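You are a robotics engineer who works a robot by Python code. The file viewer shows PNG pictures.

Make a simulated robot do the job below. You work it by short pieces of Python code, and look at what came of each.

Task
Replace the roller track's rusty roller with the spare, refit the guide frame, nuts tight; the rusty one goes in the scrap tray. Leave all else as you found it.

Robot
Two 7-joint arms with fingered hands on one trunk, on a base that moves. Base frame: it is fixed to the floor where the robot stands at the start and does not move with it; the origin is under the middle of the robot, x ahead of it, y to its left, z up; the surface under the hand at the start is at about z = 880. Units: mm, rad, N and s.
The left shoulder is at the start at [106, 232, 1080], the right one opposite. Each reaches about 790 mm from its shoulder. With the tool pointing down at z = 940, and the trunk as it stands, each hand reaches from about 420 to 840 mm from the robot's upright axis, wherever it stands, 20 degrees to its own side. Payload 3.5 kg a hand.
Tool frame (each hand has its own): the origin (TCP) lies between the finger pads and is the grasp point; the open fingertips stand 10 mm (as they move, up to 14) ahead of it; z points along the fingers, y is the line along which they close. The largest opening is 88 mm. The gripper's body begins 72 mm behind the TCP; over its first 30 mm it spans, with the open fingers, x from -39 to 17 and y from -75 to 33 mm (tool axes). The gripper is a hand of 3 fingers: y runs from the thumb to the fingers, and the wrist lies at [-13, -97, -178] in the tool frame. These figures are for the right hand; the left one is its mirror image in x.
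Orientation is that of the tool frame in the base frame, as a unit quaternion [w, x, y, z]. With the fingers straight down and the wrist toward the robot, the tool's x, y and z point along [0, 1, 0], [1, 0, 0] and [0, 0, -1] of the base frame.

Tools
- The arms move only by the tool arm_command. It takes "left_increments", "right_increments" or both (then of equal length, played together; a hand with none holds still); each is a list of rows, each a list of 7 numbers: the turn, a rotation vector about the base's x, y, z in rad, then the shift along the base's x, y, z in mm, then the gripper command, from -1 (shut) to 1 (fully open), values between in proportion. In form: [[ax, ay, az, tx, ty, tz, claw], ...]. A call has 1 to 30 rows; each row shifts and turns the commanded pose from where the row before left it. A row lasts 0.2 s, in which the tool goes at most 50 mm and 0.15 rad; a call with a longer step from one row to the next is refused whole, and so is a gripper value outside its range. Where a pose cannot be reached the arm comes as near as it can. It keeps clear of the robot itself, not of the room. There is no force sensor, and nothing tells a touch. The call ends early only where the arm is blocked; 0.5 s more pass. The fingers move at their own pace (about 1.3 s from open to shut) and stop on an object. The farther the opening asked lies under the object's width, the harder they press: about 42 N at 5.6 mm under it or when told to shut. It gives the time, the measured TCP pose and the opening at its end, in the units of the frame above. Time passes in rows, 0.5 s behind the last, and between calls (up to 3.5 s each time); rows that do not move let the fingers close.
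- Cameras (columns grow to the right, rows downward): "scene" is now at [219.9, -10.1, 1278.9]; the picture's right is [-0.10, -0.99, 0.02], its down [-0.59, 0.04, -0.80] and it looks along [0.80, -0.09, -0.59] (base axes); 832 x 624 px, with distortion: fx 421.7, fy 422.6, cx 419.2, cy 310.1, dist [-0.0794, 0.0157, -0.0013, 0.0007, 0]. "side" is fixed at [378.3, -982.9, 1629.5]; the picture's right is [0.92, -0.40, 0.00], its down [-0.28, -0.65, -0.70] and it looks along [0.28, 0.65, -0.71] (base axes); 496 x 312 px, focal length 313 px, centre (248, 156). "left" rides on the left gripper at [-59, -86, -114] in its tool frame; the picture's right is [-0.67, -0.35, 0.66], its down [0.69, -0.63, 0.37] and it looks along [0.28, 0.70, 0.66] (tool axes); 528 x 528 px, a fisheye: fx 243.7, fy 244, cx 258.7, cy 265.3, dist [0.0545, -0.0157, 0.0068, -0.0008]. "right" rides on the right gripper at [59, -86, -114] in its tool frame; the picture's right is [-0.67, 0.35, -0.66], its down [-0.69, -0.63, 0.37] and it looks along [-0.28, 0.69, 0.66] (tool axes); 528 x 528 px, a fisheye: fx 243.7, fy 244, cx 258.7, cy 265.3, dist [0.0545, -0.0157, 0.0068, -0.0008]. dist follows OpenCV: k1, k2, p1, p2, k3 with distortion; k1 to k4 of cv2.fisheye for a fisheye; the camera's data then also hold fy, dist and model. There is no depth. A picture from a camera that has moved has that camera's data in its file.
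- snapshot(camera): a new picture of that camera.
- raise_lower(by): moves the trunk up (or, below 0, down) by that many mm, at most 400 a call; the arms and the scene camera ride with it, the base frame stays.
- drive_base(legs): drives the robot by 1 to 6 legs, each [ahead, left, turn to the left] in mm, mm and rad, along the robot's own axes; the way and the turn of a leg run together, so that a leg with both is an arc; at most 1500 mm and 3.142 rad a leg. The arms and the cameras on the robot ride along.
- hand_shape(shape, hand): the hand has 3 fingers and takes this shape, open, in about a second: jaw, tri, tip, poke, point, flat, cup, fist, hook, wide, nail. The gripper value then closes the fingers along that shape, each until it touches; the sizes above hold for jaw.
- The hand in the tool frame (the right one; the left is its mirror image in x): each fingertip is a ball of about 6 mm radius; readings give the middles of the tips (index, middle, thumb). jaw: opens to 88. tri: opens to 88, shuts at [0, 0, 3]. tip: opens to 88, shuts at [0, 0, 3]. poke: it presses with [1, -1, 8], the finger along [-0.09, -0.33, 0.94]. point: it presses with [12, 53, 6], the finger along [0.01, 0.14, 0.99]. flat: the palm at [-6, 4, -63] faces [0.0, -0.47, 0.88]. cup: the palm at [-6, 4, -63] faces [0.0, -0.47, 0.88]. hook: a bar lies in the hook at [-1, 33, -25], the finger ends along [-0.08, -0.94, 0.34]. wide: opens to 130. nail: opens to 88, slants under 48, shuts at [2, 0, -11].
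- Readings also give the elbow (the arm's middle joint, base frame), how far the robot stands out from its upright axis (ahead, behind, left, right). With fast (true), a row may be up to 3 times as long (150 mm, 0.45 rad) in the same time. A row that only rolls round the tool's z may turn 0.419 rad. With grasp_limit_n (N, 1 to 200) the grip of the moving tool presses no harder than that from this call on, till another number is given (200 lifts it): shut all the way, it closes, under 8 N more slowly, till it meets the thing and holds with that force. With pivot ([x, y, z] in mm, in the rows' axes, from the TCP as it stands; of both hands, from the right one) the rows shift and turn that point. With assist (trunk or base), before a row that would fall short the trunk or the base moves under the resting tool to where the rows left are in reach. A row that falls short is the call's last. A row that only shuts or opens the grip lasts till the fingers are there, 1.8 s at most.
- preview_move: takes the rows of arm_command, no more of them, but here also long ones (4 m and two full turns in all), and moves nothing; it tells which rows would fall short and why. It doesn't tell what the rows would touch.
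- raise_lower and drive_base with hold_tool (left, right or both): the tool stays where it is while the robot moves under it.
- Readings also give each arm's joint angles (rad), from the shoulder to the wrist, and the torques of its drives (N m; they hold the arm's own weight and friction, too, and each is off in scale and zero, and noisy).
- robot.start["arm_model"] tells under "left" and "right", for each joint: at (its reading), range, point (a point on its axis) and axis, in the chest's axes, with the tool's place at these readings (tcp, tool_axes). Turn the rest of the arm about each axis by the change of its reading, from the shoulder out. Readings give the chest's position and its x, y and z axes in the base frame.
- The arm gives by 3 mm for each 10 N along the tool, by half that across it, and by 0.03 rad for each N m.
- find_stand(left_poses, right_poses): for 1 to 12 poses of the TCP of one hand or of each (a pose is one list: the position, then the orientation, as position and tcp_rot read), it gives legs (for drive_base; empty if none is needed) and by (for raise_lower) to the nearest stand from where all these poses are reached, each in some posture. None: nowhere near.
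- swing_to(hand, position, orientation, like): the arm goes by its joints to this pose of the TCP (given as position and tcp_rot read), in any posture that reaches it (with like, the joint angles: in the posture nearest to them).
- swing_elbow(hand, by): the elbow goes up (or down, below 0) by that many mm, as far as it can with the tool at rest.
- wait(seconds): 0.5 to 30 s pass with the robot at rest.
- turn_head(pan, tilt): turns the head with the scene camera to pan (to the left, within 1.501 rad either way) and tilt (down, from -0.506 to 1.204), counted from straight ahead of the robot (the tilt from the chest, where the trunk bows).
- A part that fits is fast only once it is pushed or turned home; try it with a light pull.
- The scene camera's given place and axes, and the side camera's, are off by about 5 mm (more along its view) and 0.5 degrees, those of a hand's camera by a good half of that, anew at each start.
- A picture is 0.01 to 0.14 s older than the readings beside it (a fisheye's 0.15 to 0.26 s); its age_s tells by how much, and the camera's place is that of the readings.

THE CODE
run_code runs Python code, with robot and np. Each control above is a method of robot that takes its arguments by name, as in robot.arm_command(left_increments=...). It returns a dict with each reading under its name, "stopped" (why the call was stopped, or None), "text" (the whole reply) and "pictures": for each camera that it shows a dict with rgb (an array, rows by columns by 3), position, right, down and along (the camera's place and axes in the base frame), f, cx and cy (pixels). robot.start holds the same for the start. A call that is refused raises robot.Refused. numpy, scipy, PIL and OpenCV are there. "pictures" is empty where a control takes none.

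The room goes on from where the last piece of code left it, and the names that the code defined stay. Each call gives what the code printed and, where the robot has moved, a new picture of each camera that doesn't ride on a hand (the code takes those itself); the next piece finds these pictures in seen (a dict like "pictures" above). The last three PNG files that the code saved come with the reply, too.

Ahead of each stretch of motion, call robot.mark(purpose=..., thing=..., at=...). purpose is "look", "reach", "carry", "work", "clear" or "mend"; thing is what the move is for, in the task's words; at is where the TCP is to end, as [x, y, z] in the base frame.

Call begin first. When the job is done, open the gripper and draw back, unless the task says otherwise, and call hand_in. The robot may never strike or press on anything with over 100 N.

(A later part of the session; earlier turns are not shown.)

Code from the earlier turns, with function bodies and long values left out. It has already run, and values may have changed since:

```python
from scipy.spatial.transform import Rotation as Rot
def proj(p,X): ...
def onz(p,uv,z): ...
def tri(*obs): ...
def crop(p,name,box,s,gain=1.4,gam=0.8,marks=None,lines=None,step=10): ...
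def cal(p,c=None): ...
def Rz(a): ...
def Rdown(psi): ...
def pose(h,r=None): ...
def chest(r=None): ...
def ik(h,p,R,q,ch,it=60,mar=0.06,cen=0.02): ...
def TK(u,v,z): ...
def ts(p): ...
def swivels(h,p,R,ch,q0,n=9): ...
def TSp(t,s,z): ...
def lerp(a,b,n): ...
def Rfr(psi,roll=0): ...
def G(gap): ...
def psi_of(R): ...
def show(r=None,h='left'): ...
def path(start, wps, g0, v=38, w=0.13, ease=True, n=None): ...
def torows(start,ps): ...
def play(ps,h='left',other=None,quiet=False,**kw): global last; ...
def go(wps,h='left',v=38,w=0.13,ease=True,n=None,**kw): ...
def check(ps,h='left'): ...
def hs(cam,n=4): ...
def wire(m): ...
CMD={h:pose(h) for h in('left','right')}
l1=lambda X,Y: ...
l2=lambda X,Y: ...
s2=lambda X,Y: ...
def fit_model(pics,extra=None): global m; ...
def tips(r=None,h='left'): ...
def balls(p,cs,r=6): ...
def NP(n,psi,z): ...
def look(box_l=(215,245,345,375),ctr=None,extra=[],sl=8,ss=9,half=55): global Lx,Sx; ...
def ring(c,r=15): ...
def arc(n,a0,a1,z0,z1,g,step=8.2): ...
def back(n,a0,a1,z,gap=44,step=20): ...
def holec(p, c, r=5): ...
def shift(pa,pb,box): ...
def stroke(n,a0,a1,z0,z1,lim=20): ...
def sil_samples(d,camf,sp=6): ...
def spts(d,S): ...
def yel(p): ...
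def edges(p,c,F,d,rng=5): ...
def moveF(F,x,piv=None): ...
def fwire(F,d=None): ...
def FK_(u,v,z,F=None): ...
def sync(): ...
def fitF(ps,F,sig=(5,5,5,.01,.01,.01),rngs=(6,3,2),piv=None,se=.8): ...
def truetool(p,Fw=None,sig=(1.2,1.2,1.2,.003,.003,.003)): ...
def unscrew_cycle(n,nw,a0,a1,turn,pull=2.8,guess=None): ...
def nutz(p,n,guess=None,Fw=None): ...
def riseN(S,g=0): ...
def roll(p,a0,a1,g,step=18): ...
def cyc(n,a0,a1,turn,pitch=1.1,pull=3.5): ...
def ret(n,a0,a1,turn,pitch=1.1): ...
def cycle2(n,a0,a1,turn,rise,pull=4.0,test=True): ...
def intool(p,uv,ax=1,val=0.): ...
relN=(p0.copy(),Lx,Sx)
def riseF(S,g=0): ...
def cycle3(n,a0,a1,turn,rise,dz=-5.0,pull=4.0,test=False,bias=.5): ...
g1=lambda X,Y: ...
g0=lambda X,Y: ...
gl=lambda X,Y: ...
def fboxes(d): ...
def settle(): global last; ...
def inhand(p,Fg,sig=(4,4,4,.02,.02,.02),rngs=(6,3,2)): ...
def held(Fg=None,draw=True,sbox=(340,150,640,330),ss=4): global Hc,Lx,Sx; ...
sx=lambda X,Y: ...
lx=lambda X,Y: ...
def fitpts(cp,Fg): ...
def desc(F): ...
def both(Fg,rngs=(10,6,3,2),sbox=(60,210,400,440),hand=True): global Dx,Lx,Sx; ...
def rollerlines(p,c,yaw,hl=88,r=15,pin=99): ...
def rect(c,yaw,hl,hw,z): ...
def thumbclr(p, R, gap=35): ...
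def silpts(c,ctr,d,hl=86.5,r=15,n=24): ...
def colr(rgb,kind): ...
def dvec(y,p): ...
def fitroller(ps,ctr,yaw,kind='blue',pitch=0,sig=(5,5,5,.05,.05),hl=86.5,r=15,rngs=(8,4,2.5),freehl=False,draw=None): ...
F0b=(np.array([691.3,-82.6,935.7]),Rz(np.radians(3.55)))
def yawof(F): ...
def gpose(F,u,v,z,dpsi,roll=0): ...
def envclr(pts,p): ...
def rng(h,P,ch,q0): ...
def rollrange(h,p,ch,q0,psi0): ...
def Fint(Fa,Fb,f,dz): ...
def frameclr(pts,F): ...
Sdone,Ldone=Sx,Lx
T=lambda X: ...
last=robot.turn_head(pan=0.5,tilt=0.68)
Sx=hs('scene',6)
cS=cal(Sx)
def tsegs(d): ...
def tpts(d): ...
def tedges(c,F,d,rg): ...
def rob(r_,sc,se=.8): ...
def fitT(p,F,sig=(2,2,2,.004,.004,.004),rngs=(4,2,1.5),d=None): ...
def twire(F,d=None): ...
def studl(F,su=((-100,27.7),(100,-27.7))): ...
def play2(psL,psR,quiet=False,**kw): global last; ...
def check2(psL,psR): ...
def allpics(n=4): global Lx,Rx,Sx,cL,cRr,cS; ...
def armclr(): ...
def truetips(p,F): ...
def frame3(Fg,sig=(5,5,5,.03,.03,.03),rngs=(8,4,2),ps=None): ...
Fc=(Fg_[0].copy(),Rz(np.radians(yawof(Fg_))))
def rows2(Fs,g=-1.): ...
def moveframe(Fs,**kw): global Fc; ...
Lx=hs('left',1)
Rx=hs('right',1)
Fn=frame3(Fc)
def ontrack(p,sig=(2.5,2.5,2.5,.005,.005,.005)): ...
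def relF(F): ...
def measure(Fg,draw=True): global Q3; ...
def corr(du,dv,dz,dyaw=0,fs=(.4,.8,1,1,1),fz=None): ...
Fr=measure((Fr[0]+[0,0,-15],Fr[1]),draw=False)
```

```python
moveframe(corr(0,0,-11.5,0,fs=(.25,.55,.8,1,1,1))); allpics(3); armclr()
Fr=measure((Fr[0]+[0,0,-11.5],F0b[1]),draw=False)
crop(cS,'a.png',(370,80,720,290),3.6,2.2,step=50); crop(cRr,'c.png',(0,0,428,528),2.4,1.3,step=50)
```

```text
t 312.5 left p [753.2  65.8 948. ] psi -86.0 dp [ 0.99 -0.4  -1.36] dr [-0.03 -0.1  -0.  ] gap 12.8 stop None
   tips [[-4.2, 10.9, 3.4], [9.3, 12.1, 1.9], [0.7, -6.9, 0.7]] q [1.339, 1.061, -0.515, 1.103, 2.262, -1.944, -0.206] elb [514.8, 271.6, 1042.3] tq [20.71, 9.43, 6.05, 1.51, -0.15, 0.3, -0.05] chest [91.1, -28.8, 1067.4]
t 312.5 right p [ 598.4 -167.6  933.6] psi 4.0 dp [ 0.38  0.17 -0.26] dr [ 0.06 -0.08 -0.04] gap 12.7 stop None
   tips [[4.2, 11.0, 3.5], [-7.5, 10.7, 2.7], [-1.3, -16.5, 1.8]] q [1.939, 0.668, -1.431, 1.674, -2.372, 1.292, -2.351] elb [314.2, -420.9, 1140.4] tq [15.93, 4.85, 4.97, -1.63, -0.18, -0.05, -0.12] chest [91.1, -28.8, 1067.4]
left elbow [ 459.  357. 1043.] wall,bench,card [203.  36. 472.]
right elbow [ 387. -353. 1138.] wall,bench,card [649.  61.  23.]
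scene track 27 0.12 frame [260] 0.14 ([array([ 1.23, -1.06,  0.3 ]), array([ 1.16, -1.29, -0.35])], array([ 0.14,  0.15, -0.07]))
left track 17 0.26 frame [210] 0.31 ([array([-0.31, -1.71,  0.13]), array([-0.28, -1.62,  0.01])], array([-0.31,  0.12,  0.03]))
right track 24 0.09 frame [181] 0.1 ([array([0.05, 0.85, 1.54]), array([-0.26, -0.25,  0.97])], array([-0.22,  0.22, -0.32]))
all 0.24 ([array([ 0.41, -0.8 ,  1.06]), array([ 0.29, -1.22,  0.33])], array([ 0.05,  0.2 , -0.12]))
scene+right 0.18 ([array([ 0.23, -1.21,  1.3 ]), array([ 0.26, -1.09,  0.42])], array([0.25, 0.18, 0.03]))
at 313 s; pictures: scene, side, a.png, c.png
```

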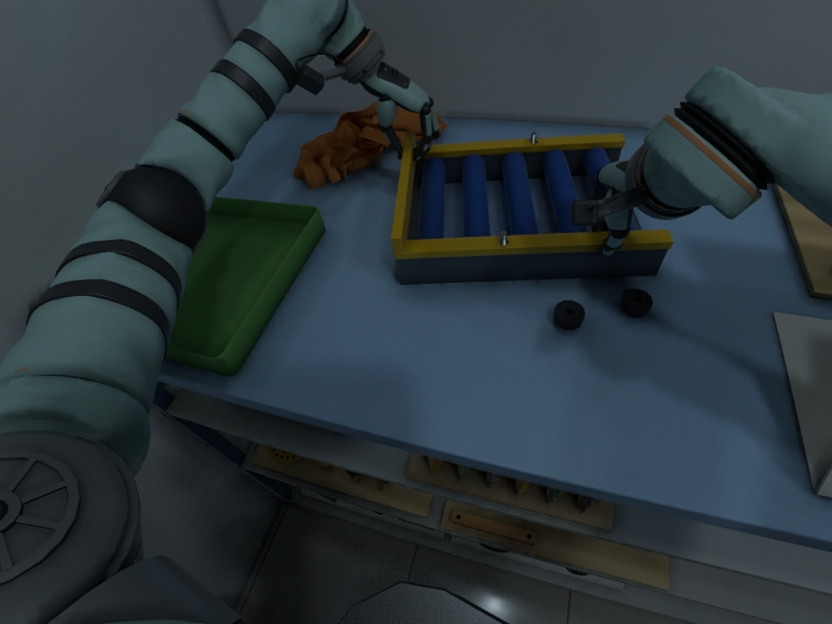

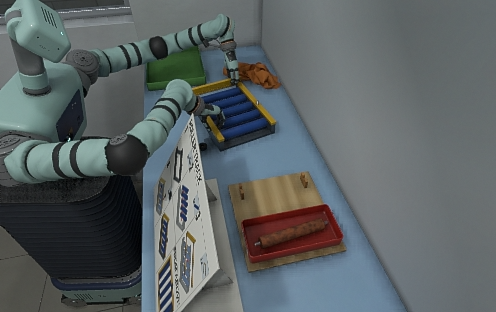

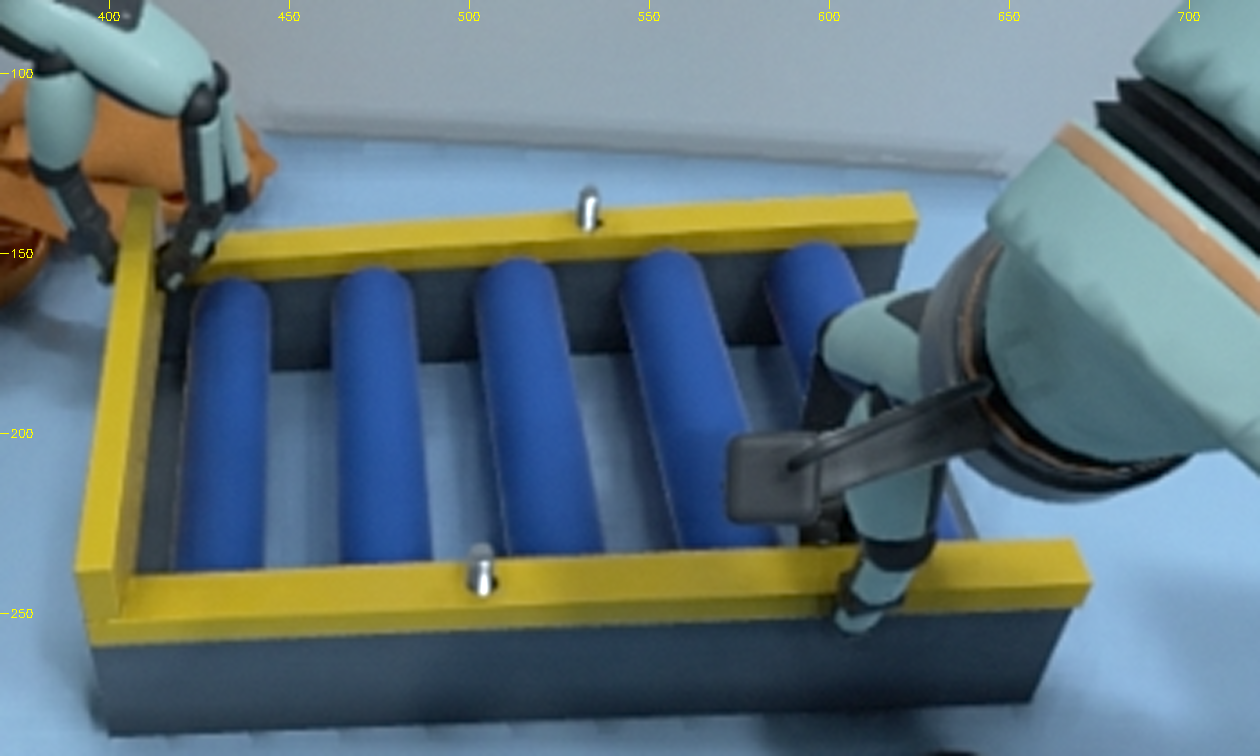

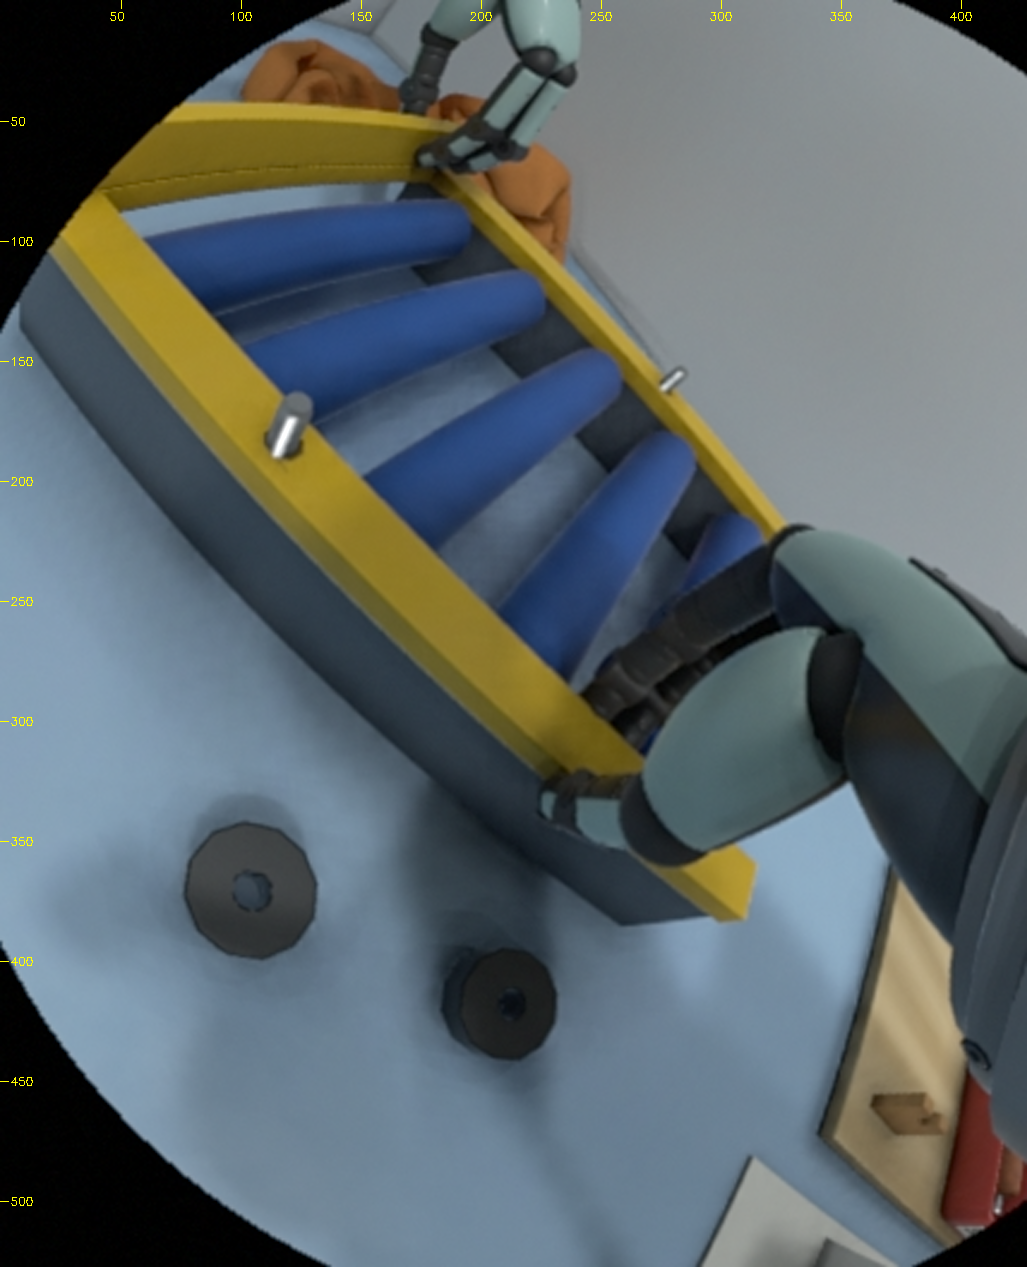

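```python
qS,qL,qR_=[cal(q) for q in Q3]
def nutpos(c,guess,z=898.,r=4): 
    uv=holec(c,proj(c,[guess[0],guess[1],z])[0],r); return onz(c,uv,z),uv
for g in((527,-130),(541,-204)):
    a,uva=nutpos(qS,g); b,uvb=nutpos(cal(ontrack(Ldone)[0]),g,r=6); print(a,b,tri((qS,uva),(cal(ontrack(Ldone)[0]),uvb)))
nutA=np.array([527.,-130,898]); nutB=np.array([541.,-204,898])
pL,RL_=CMD['left']; pR,RR_=CMD['right']
parkR=(TSp(395,-300,1205),Rdown(-18))
psR=path(CMD['right'],[(pR+[-3,2,65],RR_,G(34)),(TSp(480,-140,1130),Rdown(-6),G(60)),(*parkR,G(70))],G(32),v=36)
psL=path(CMD['left'],[(pL+[0,0,55],RL_,G(34)),(TSp(600,70,1010),Rdown(-82),G(46)),(nutA+[0,0,70],Rdown(-80),G(46)),(nutA+[0,0,45],Rdown(-80),G(46))],G(28),v=30)
print(len(psL),len(psR))
n=len(psL)+1; psL2=psL[:3]+[psL[2]]*0+psL[3:]+[psL[-1]]; psR2=(psR+[psR[-1]]*n)[:n]
print(check2(psL2,psR2))
ch=chest(); ql=np.array(last['left_joint angles']); qr=np.array(last['right_joint angles'])
for (p,R,g),(p2,R2,g2) in zip(psL2+[(nutA-[0,0,4],Rdown(-80),0)],psR2+[psR2[-1]]):
    ql,e,pl_=ik('left',p,R,ql,ch); qr,e2,pr_=ik('right',p2,R2,qr,ch)
    A=np.concatenate([np.linspace(pl_[5],p,6),np.linspace(pl_[3],pl_[5],6)]); B=np.concatenate([np.linspace(pr_[5],p2,6),np.linspace(pr_[3],pr_[5],6)])
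    print(ts(p),ts(pl_[3]),np.round(envclr(pl_,p)),'|',ts(p2),ts(pr_[3]),np.round(envclr(pr_,p2)),'apart %.0f'%np.linalg.norm(A[:,None]-B[None],axis=2).min())
```

```text
[ 525.64 -131.61  898.  ] [ 524.55 -131.03  898.  ] (array([ 524.83, -131.05,  898.76]), [array([-0.4,  0.2]), array([-0.3, -0.2])])
[ 543.79 -203.12  898.  ] [ 542.44 -203.23  898.  ] (array([ 542.72, -202.46,  899.14]), [array([-0.1,  0.1]), array([-0.1, -0.1])])
15 15
{}
[729. 198. 960.] [ 462.  352. 1048.] [208.  41. 472.] | [618. -59. 946.] [ 375. -335. 1195.] [649.  70.  45.] apart 281
[729. 198. 982.] [ 465.  348. 1061.] [212.  54. 467.] | [616. -58. 973.] [ 368. -334. 1211.] [648.  96.  58.] apart 280
[ 724.  194. 1005.] [ 466.  348. 1073.] [212.  65. 456.] | [ 609.  -61. 1005.] [ 358. -337. 1229.] [651. 128.  74.] apart 280
[ 703.  173. 1005.] [ 458.  361. 1066.] [199.  59. 429.] | [ 586.  -76. 1027.] [ 341. -353. 1247.] [663. 151.  94.] apart 275
[ 682.  152. 1006.] [ 452.  371. 1061.] [189.  54. 402.] | [ 563.  -90. 1050.] [ 322. -368. 1262.] [675. 175. 104.] apart 273
[ 661.  131. 1007.] [ 448.  377. 1058.] [183.  51. 376.] | [ 539. -104. 1072.] [ 306. -384. 1269.] [687. 198. 100.] apart 273
[ 640.  110. 1008.] [ 445.  381. 1057.] [179.  50. 349.] | [ 516. -118. 1095.] [ 290. -399. 1274.] [699. 285.  92.] apart 274
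[ 620.   90. 1009.] [ 444.  382. 1056.] [178.  49. 323.] | [ 493. -132. 1118.] [ 274. -413. 1278.] [711. 289.  84.] apart 277
[ 599.   69. 1009.] [ 445.  381. 1056.] [179.  49. 298.] | [ 473. -153. 1136.] [ 256. -429. 1278.] [729. 289.  77.] apart 285
[ 586.   44. 1000.] [ 451.  371. 1052.] [189.  45. 272.] | [ 458. -182. 1150.] [ 236. -449. 1273.] [756. 289.  68.] apart 298
[572.  20. 990.] [ 458.  359. 1048.] [201.  41. 247.] | [ 442. -211. 1163.] [ 215. -466. 1267.] [782. 289.  71.] apart 312
[559.  -4. 980.] [ 466.  345. 1044.] [215.  37. 222.] | [ 427. -239. 1177.] [ 193. -481. 1260.] [807. 289.  84.] apart 325
[545. -29. 970.] [ 473.  329. 1041.] [231.  34. 196.] | [ 412. -268. 1190.] [ 173. -494. 1252.] [808. 290. 103.] apart 339
[542. -35. 953.] [ 473.  326. 1031.] [234.  24. 193.] | [ 400. -290. 1200.] [ 158. -501. 1247.] [808. 290. 118.] apart 366
[542. -35. 943.] [ 472.  327. 1024.] [233.  17. 195.] | [ 395. -300. 1205.] [ 151. -504. 1244.] [808. 290. 125.] apart 382
[542. -35. 943.] [ 472.  327. 1025.] [233.  18. 195.] | [ 395. -300. 1205.] [ 151. -504. 1244.] [808. 290. 125.] apart 382
[542. -35. 894.] [463. 331. 992.] [229. -15. 205.] | [ 395. -300. 1205.] [ 151. -504. 1244.] [808. 290. 125.] apart 402
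at 313 s; pictures: scene, side
```

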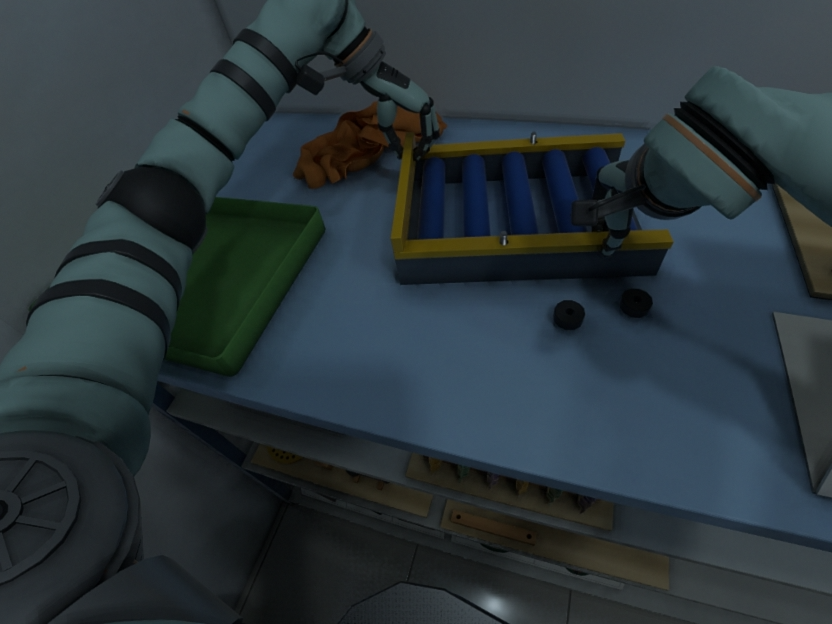

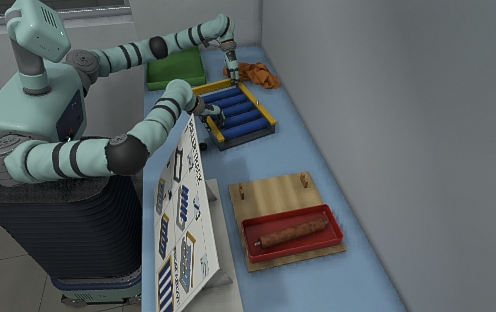

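```python
nutA=np.array([525.2,-131.2,898.5]); nutB=np.array([543.,-202.8,898.5])
psL=path(CMD['left'],[(pL+[0,0,55],RL_,G(34)),(TSp(600,70,1010),Rdown(-82),G(46)),(nutA+[0,0,66],Rdown(-80),G(46)),(nutA+[0,0,38],Rdown(-80),G(46))],G(28),v=30)
n=len(psL)+1; psL2=psL+[psL[-1]]; psR2=(psR+[psR[-1]]*n)[:n]
robot.mark(purpose='clear',thing='guide frame',at=[float(x) for x in parkR[0]])
play2([(pL,RL_,G(28))]*2+psL2[:3],[(pR,RR_,G(32))]*2+psR2[:3],quiet=True)
robot.mark(purpose='reach',thing='near nut',at=[float(x) for x in nutA-[0,0,4]])
play2(psL2[3:],psR2[3:]); armclr()
Sx=hs('scene',6); Lx=hs('left',5); cS,cL=cal(Sx),cal(Lx); Sframe=Sx
crop(cS,'a.png',(370,80,720,360),3.6,2.2,step=50,lines=fwire(F0b)); crop(cL,'b.png',(100,100,528,528),2.4,1.3,step=50,lines=[ring(nutA)])
```

```text
t 318.9 left p [ 527.2 -130.7  936.1] psi -80.1 dp [ 2.   0.5 -0.4] dr [-0.1  -0.12 -0.13] gap 44.5 stop None
   tips [[-4.8, 29.2, 3.1], [8.6, 29.1, 2.6], [-0.8, -28.9, 2.3]] q [1.316, 0.937, -0.705, 2.049, 1.808, -1.574, 0.735] elb [519.4, 235.4, 1013.1] tq [17.63, 5.36, 5.97, 0.43, -0.23, 0.61, 0.02] chest [89.7, -31.2, 1065.8]
t 318.9 right p [ 335.8 -363.9 1204.1] psi -17.7 dp [ 0.17  1.31 -0.9 ] dr [0.03 0.16 0.34] gap 71.0 stop None
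   tips [[4.7, 41.0, 3.7], [-9.0, 41.7, 3.7], [0.0, -42.2, 3.1]] q [2.545, 1.592, -1.295, 2.044, -1.955, 2.089, -2.855] elb [58.6, -522.0, 1244.9] tq [6.28, -1.62, 3.35, -3.63, -0.14, -0.41, 0.06] chest [89.7, -31.2, 1065.8]
left elbow [ 469.  324. 1013.] wall,bench,card [236.   6. 193.]
right elbow [ 149. -505. 1244.] wall,bench,card [810. 290. 130.]
at 319 s; pictures: scene, side, a.png, b.png
```

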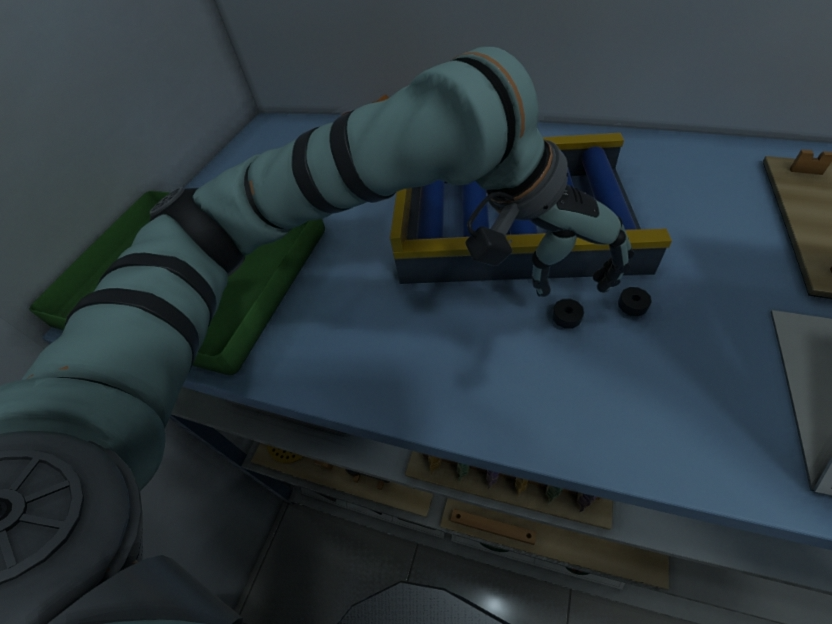

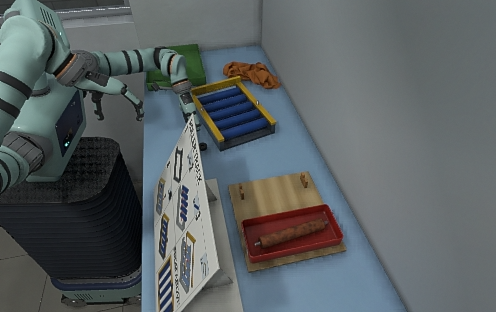

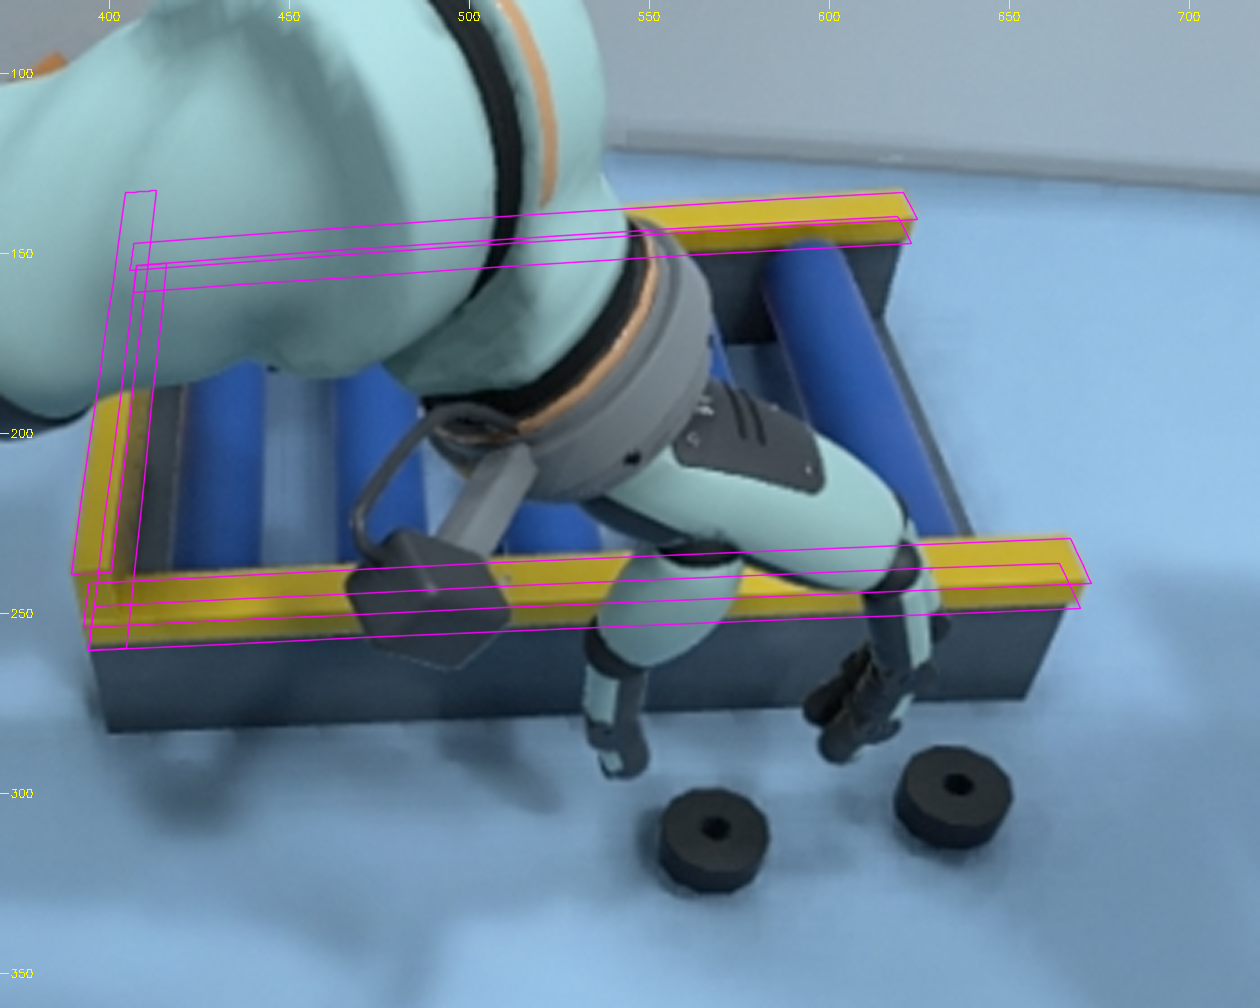

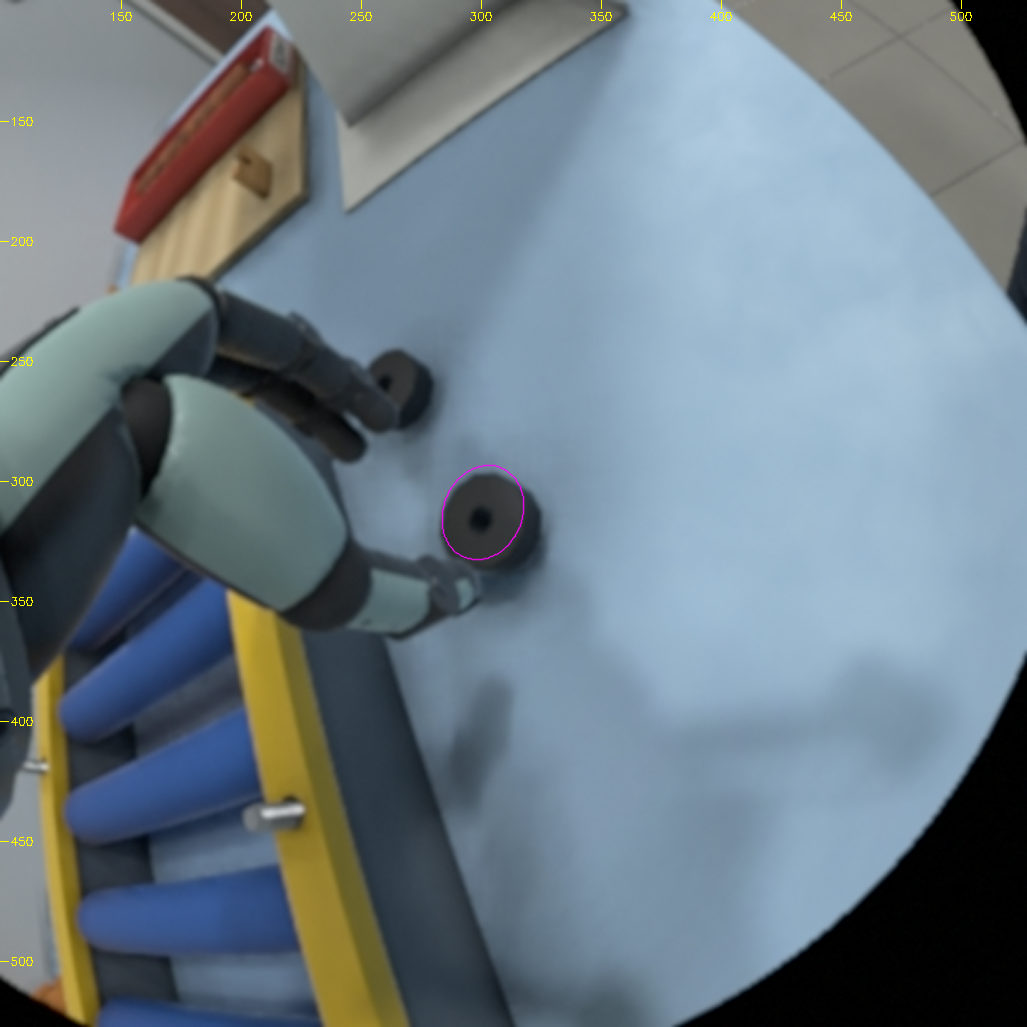

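```python
crop(cL,'a.png',(200,100,235,140),22,1.6,step=10)
last=robot.swing_elbow(hand='left',by=55); settle(); show(); armclr()
Sx=hs('scene',5); Lx=hs('left',5); cS,cL=cal(Sx),cal(Lx)
t_,R_=pose('left')
a,uv=nutpos(cL,nutA+[1,2,0],898.5,r=7); print('hand',a,uv,'rel tool',R_.T@(a-t_))
b,uvb=nutpos(cS,nutA,898.5); print('scene',b,tri((cL,uv),(cS,uvb)))
print({k:(v if not isinstance(v,dict) else '..') for k,v in (relN.items() if isinstance(relN,dict) else enumerate([type(x) for x in relN]))})
crop(cS,'b.png',(510,240,650,340),8,2.2,step=20,lines=balls(cS,tips())+[ring(b)])
```

```text
t 320.4 left p [ 527.  -130.8  936.6] psi -80.1 dp [1.8 0.4 0.1] dr [-0.1  -0.12 -0.13] gap 44.8 stop None
   tips [[-4.8, 29.2, 3.1], [8.6, 29.1, 2.6], [-0.8, -28.9, 2.3]] q [1.503, 1.077, -0.962, 2.059, 1.808, -1.312, 0.681] elb [522.7, 252.1, 1069.3] tq [16.88, 4.57, 6.34, -1.09, -0.14, 0.5, 0.0] chest [90.0, -30.6, 1064.2]
left elbow [ 468.  341. 1068.] wall,bench,card [219.  61. 194.]
right elbow [ 150. -505. 1242.] wall,bench,card [810. 289. 130.]
hand [ 525.8  -129.63  898.5 ] [300.25 315.25] rel tool [-1.05 -1.44 38.1 ]
scene [ 526.48 -130.22  898.5 ] (array([ 526.07, -129.94,  898.56]), [array([-0.5, -0.2]), array([-0.2,  0.3])])
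{0: <class 'numpy.ndarray'>, 1: <class 'dict'>, 2: <class 'dict'>}
at 320 s; pictures: scene, side, a.png, b.png
```

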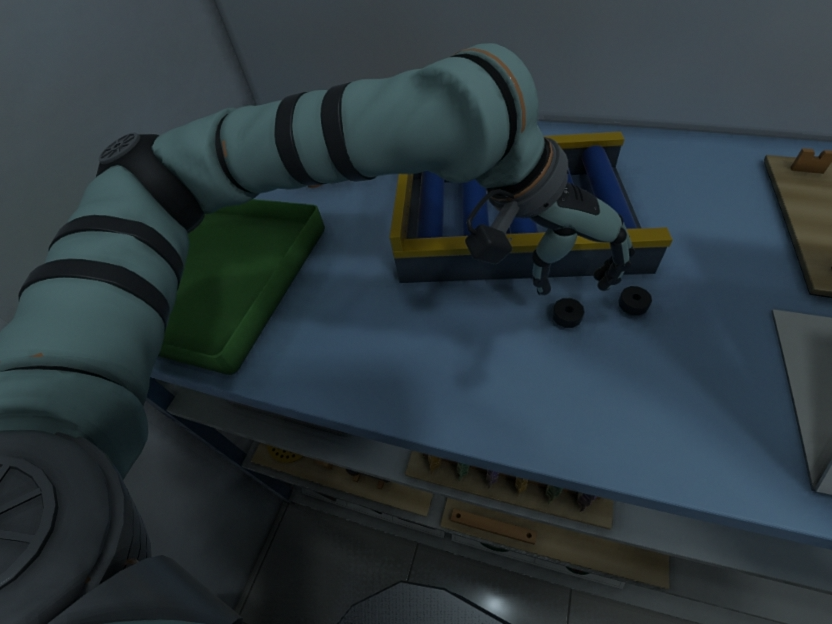

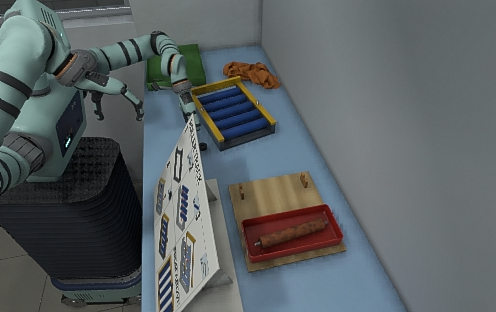

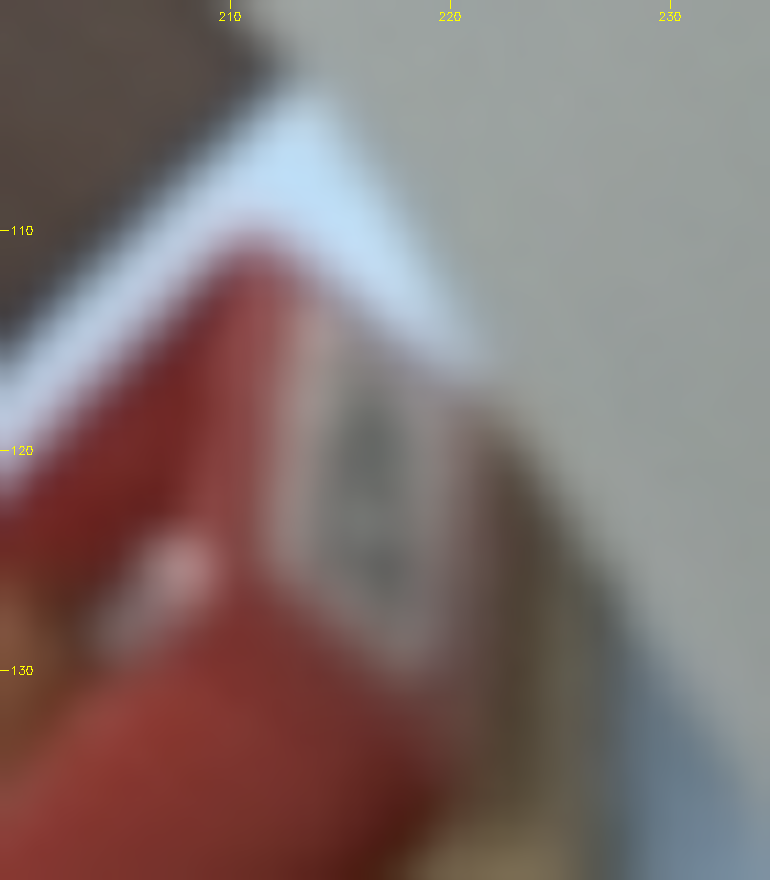

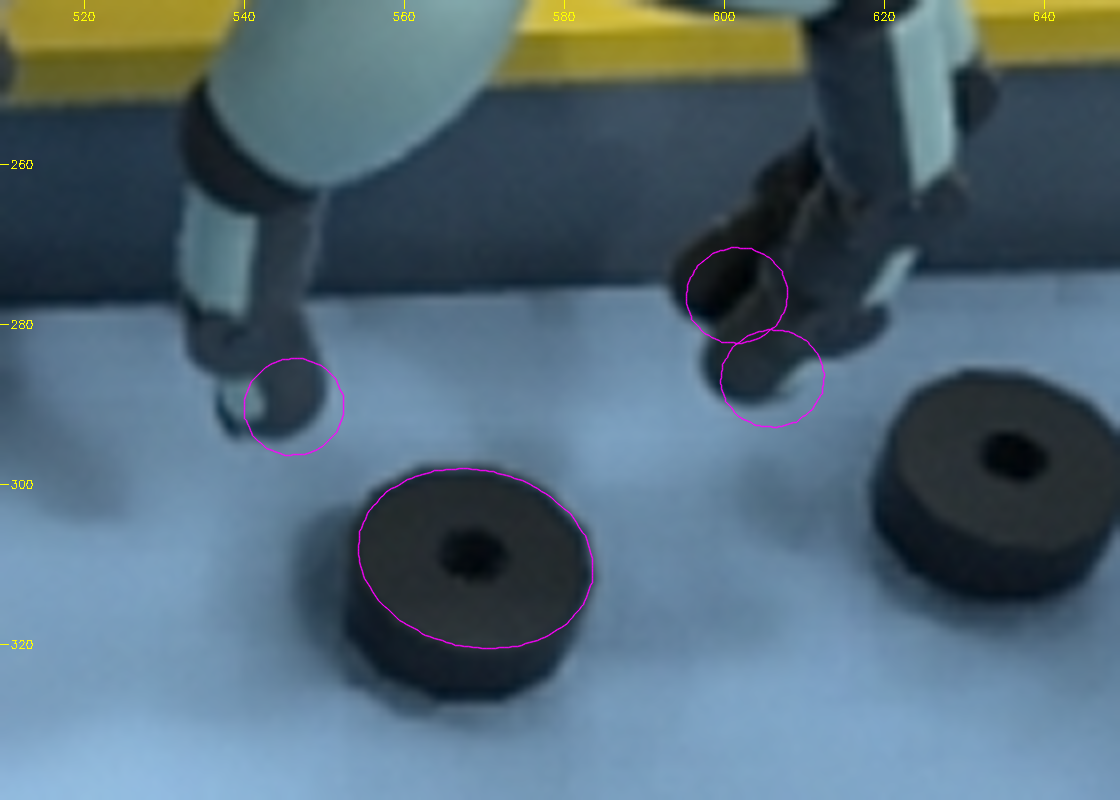

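```python
p0,R0_=CMD['left']; tg=p0+R0_@[-2.5,-1.4,42.0]
ps=path(CMD['left'],[(tg+[0,0,18],R0_,G(44)),(tg,R0_,G(44))],G(46),v=12,ease=False)
play(ps+[ps[-1]]*2); armclr()
Sx=hs('scene',4); Lx=hs('left',4); cS,cL=cal(Sx),cal(Lx); t_,R_=pose('left')
uv=holec(cL,(263,303),9); print(uv,intool(Lx,uv,2,-4.),intool(Lx,uv,1,0.))
print('at release',relN[0],holec(relN[1],(263,303),9) if relN[1].get('cam')=='left' else holec(relN[2],(263,303),9))
crop(cS,'b.png',(510,240,650,360),7,2.2,step=20); crop(cL,'a.png',(205,235,335,365),7,1.6,step=20)
```

```text
t 321.7 left p [ 522.8 -128.8  895.5] psi -80.1 dp [0.31 1.46 1.  ] dr [-0.1  -0.12 -0.13] gap 44.5 stop None
   tips [[-4.7, 27.3, 2.4], [9.2, 28.6, 2.9], [-0.8, -28.9, 2.3]] q [1.41, 1.052, -0.99, 2.08, 1.677, -1.255, 0.675] elb [519.3, 257.8, 1043.4] tq [17.81, 5.28, 6.42, -0.15, -0.06, 0.49, 0.06] chest [90.0, -30.5, 1064.2]
left elbow [ 465.  343. 1042.] wall,bench,card [217.  23. 201.]
right elbow [ 150. -505. 1242.] wall,bench,card [810. 289. 130.]
[260.58 302.83] [ 1.93  0.99 -4.  ] [ 1.26  0.   -5.22]
at release [ 528.   -130.    893.51] [266.84 297.61]
at 322 s; pictures: scene, side, b.png, a.png
```

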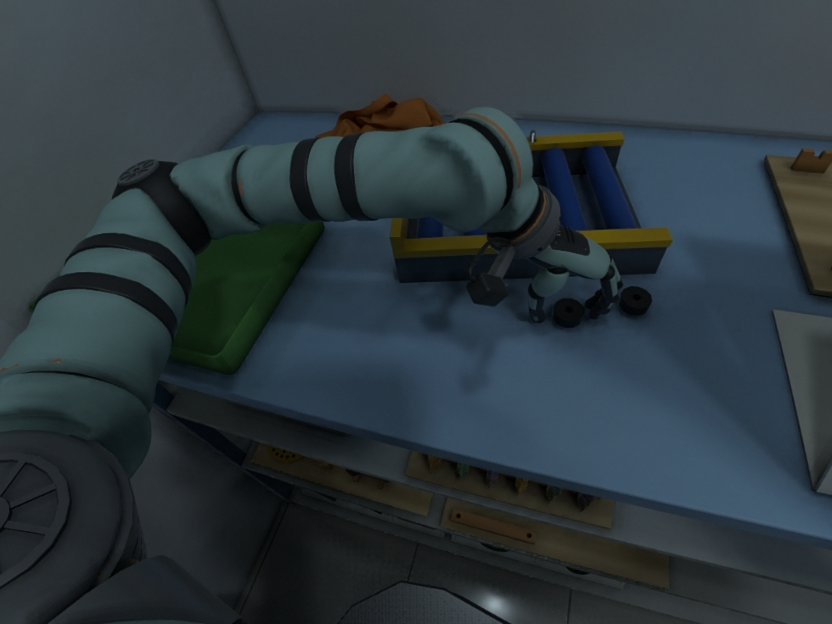

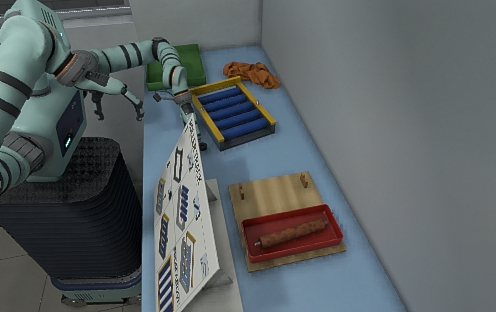

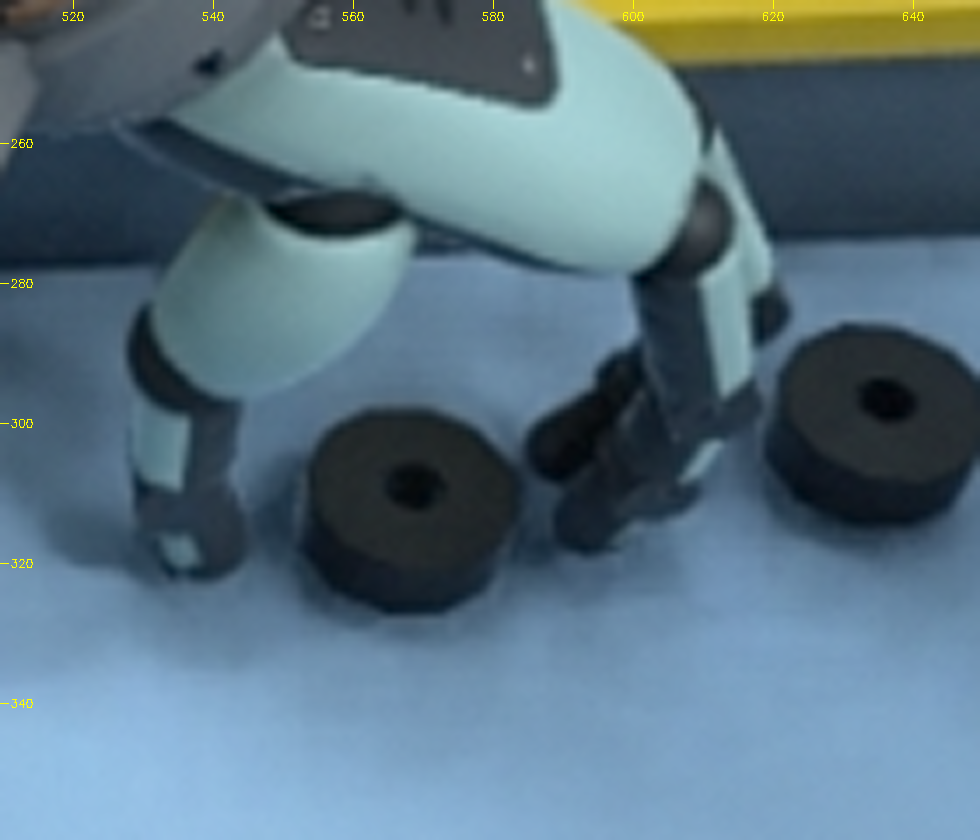

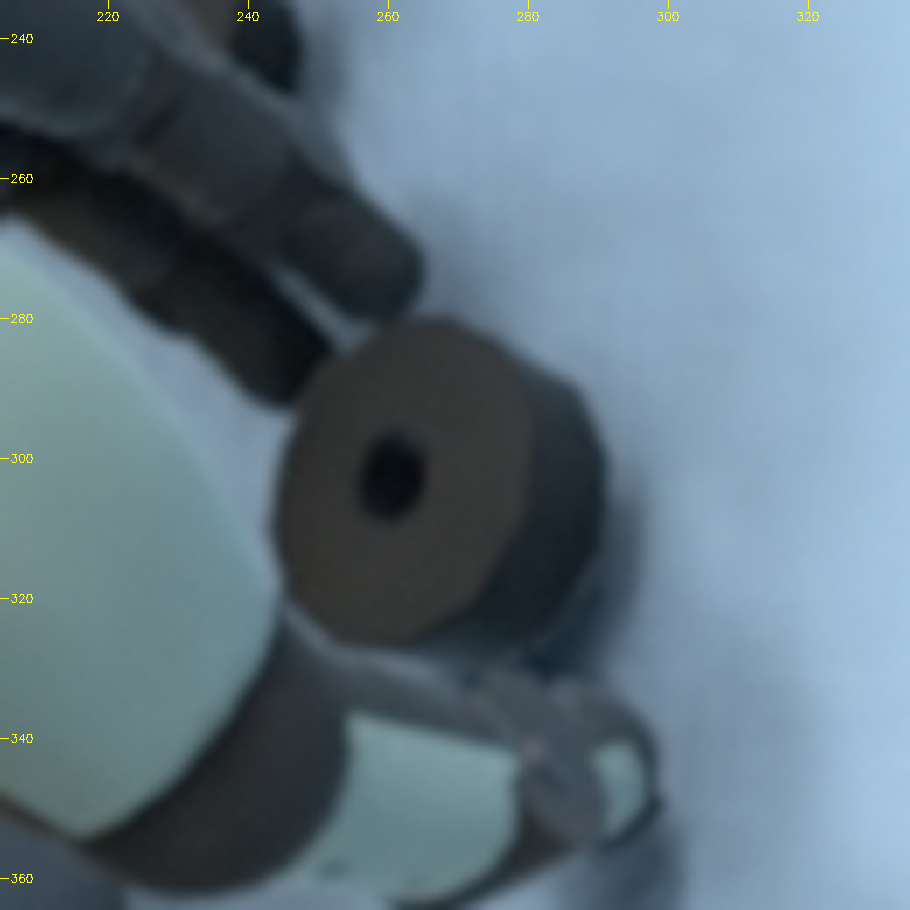

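```python
p0,R0_=CMD['left']; p1=p0+R0_@[0.2,.7,0]
play([(p1,R0_,G(36)),(p1,R0_,-1.)],grasp_limit_n=13)
studN=FK_(-99.6,27.7,13.5,F0b); studF=FK_(99.6,-27.7,13.5,F0b); print(studN,studF)
robot.mark(purpose='carry',thing='near nut',at=[float(studN[0]),float(studN[1]),954.])
if 22<last['left_finger_gap']<33:
    tg=studN-R0_@[1.7,0,0]+[-1.5,-1,0]; tg[2]=970
    ps=path(CMD['left'],[(p1+[0,0,35],R0_,-1),(p1*.75+tg*.25+[0,0,56],R0_,-1),(tg+[0,0,8],R0_,-1),(tg,R0_,-1)],-1,v=20)
    print(len(ps),check(ps)); play(ps+[ps[-1]]*2); armclr()
    Sx=hs('scene',6); Lx=hs('left',5); cS,cL=cal(Sx),cal(Lx); t_,R_=pose('left')
    uv=holec(cL,(262,303),9); print(uv,intool(Lx,uv,2,-4.),intool(Lx,uv,1,0.))
    crop(cS,'b.png',(450,160,570,270),9,2.2,step=20,lines=[[studN-[0,0,13.5],studN+[0,0,25]]]); crop(cL,'a.png',(205,235,355,385),7,1.6,step=20,lines=[[studN-[0,0,13.5],studN+[0,0,25]]])
```

```text
t 323.2 left p [ 523.2 -130.4  895.3] psi -80.1 dp [0.39 0.51 0.8 ] dr [-0.21 -0.25 -0.13] gap 29.9 stop None
   tips [[-5.4, 21.5, 2.9], [9.1, 17.8, 4.1], [-0.4, -23.0, 2.0]] q [1.412, 1.051, -0.99, 2.08, 1.679, -1.257, 0.677] elb [519.2, 252.5, 1041.7] tq [17.0, 4.87, 6.3, -0.38, -0.12, 0.48, 0.04] chest [89.9, -30.6, 1064.2]
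[590.18 -61.12 949.2 ] [ 792.42 -104.08  949.2 ]
11 None
t 326.0 left p [588.4 -61.2 970.8] psi -80.1 dp [1.4  1.22 0.8 ] dr [-0.21 -0.25 -0.13] gap 25.9 stop None
   tips [[-5.4, 19.4, 3.4], [8.8, 18.5, 2.6], [0.2, -19.2, 2.6]] q [1.449, 1.269, -0.852, 1.932, 2.077, -1.342, 0.36] elb [496.8, 308.2, 1087.1] tq [17.1, 5.61, 6.6, -1.12, 0.0, 0.55, 0.07] chest [90.0, -30.3, 1064.2]
left elbow [ 437.  389. 1085.] wall,bench,card [171.  71. 276.]
right elbow [ 150. -504. 1243.] wall,bench,card [809. 289. 130.]
[261.82 303.87] [ 0.94 -0.35 -4.  ] [ 1.18  0.   -3.56]
at 326 s; pictures: scene, side, b.png, a.png
```

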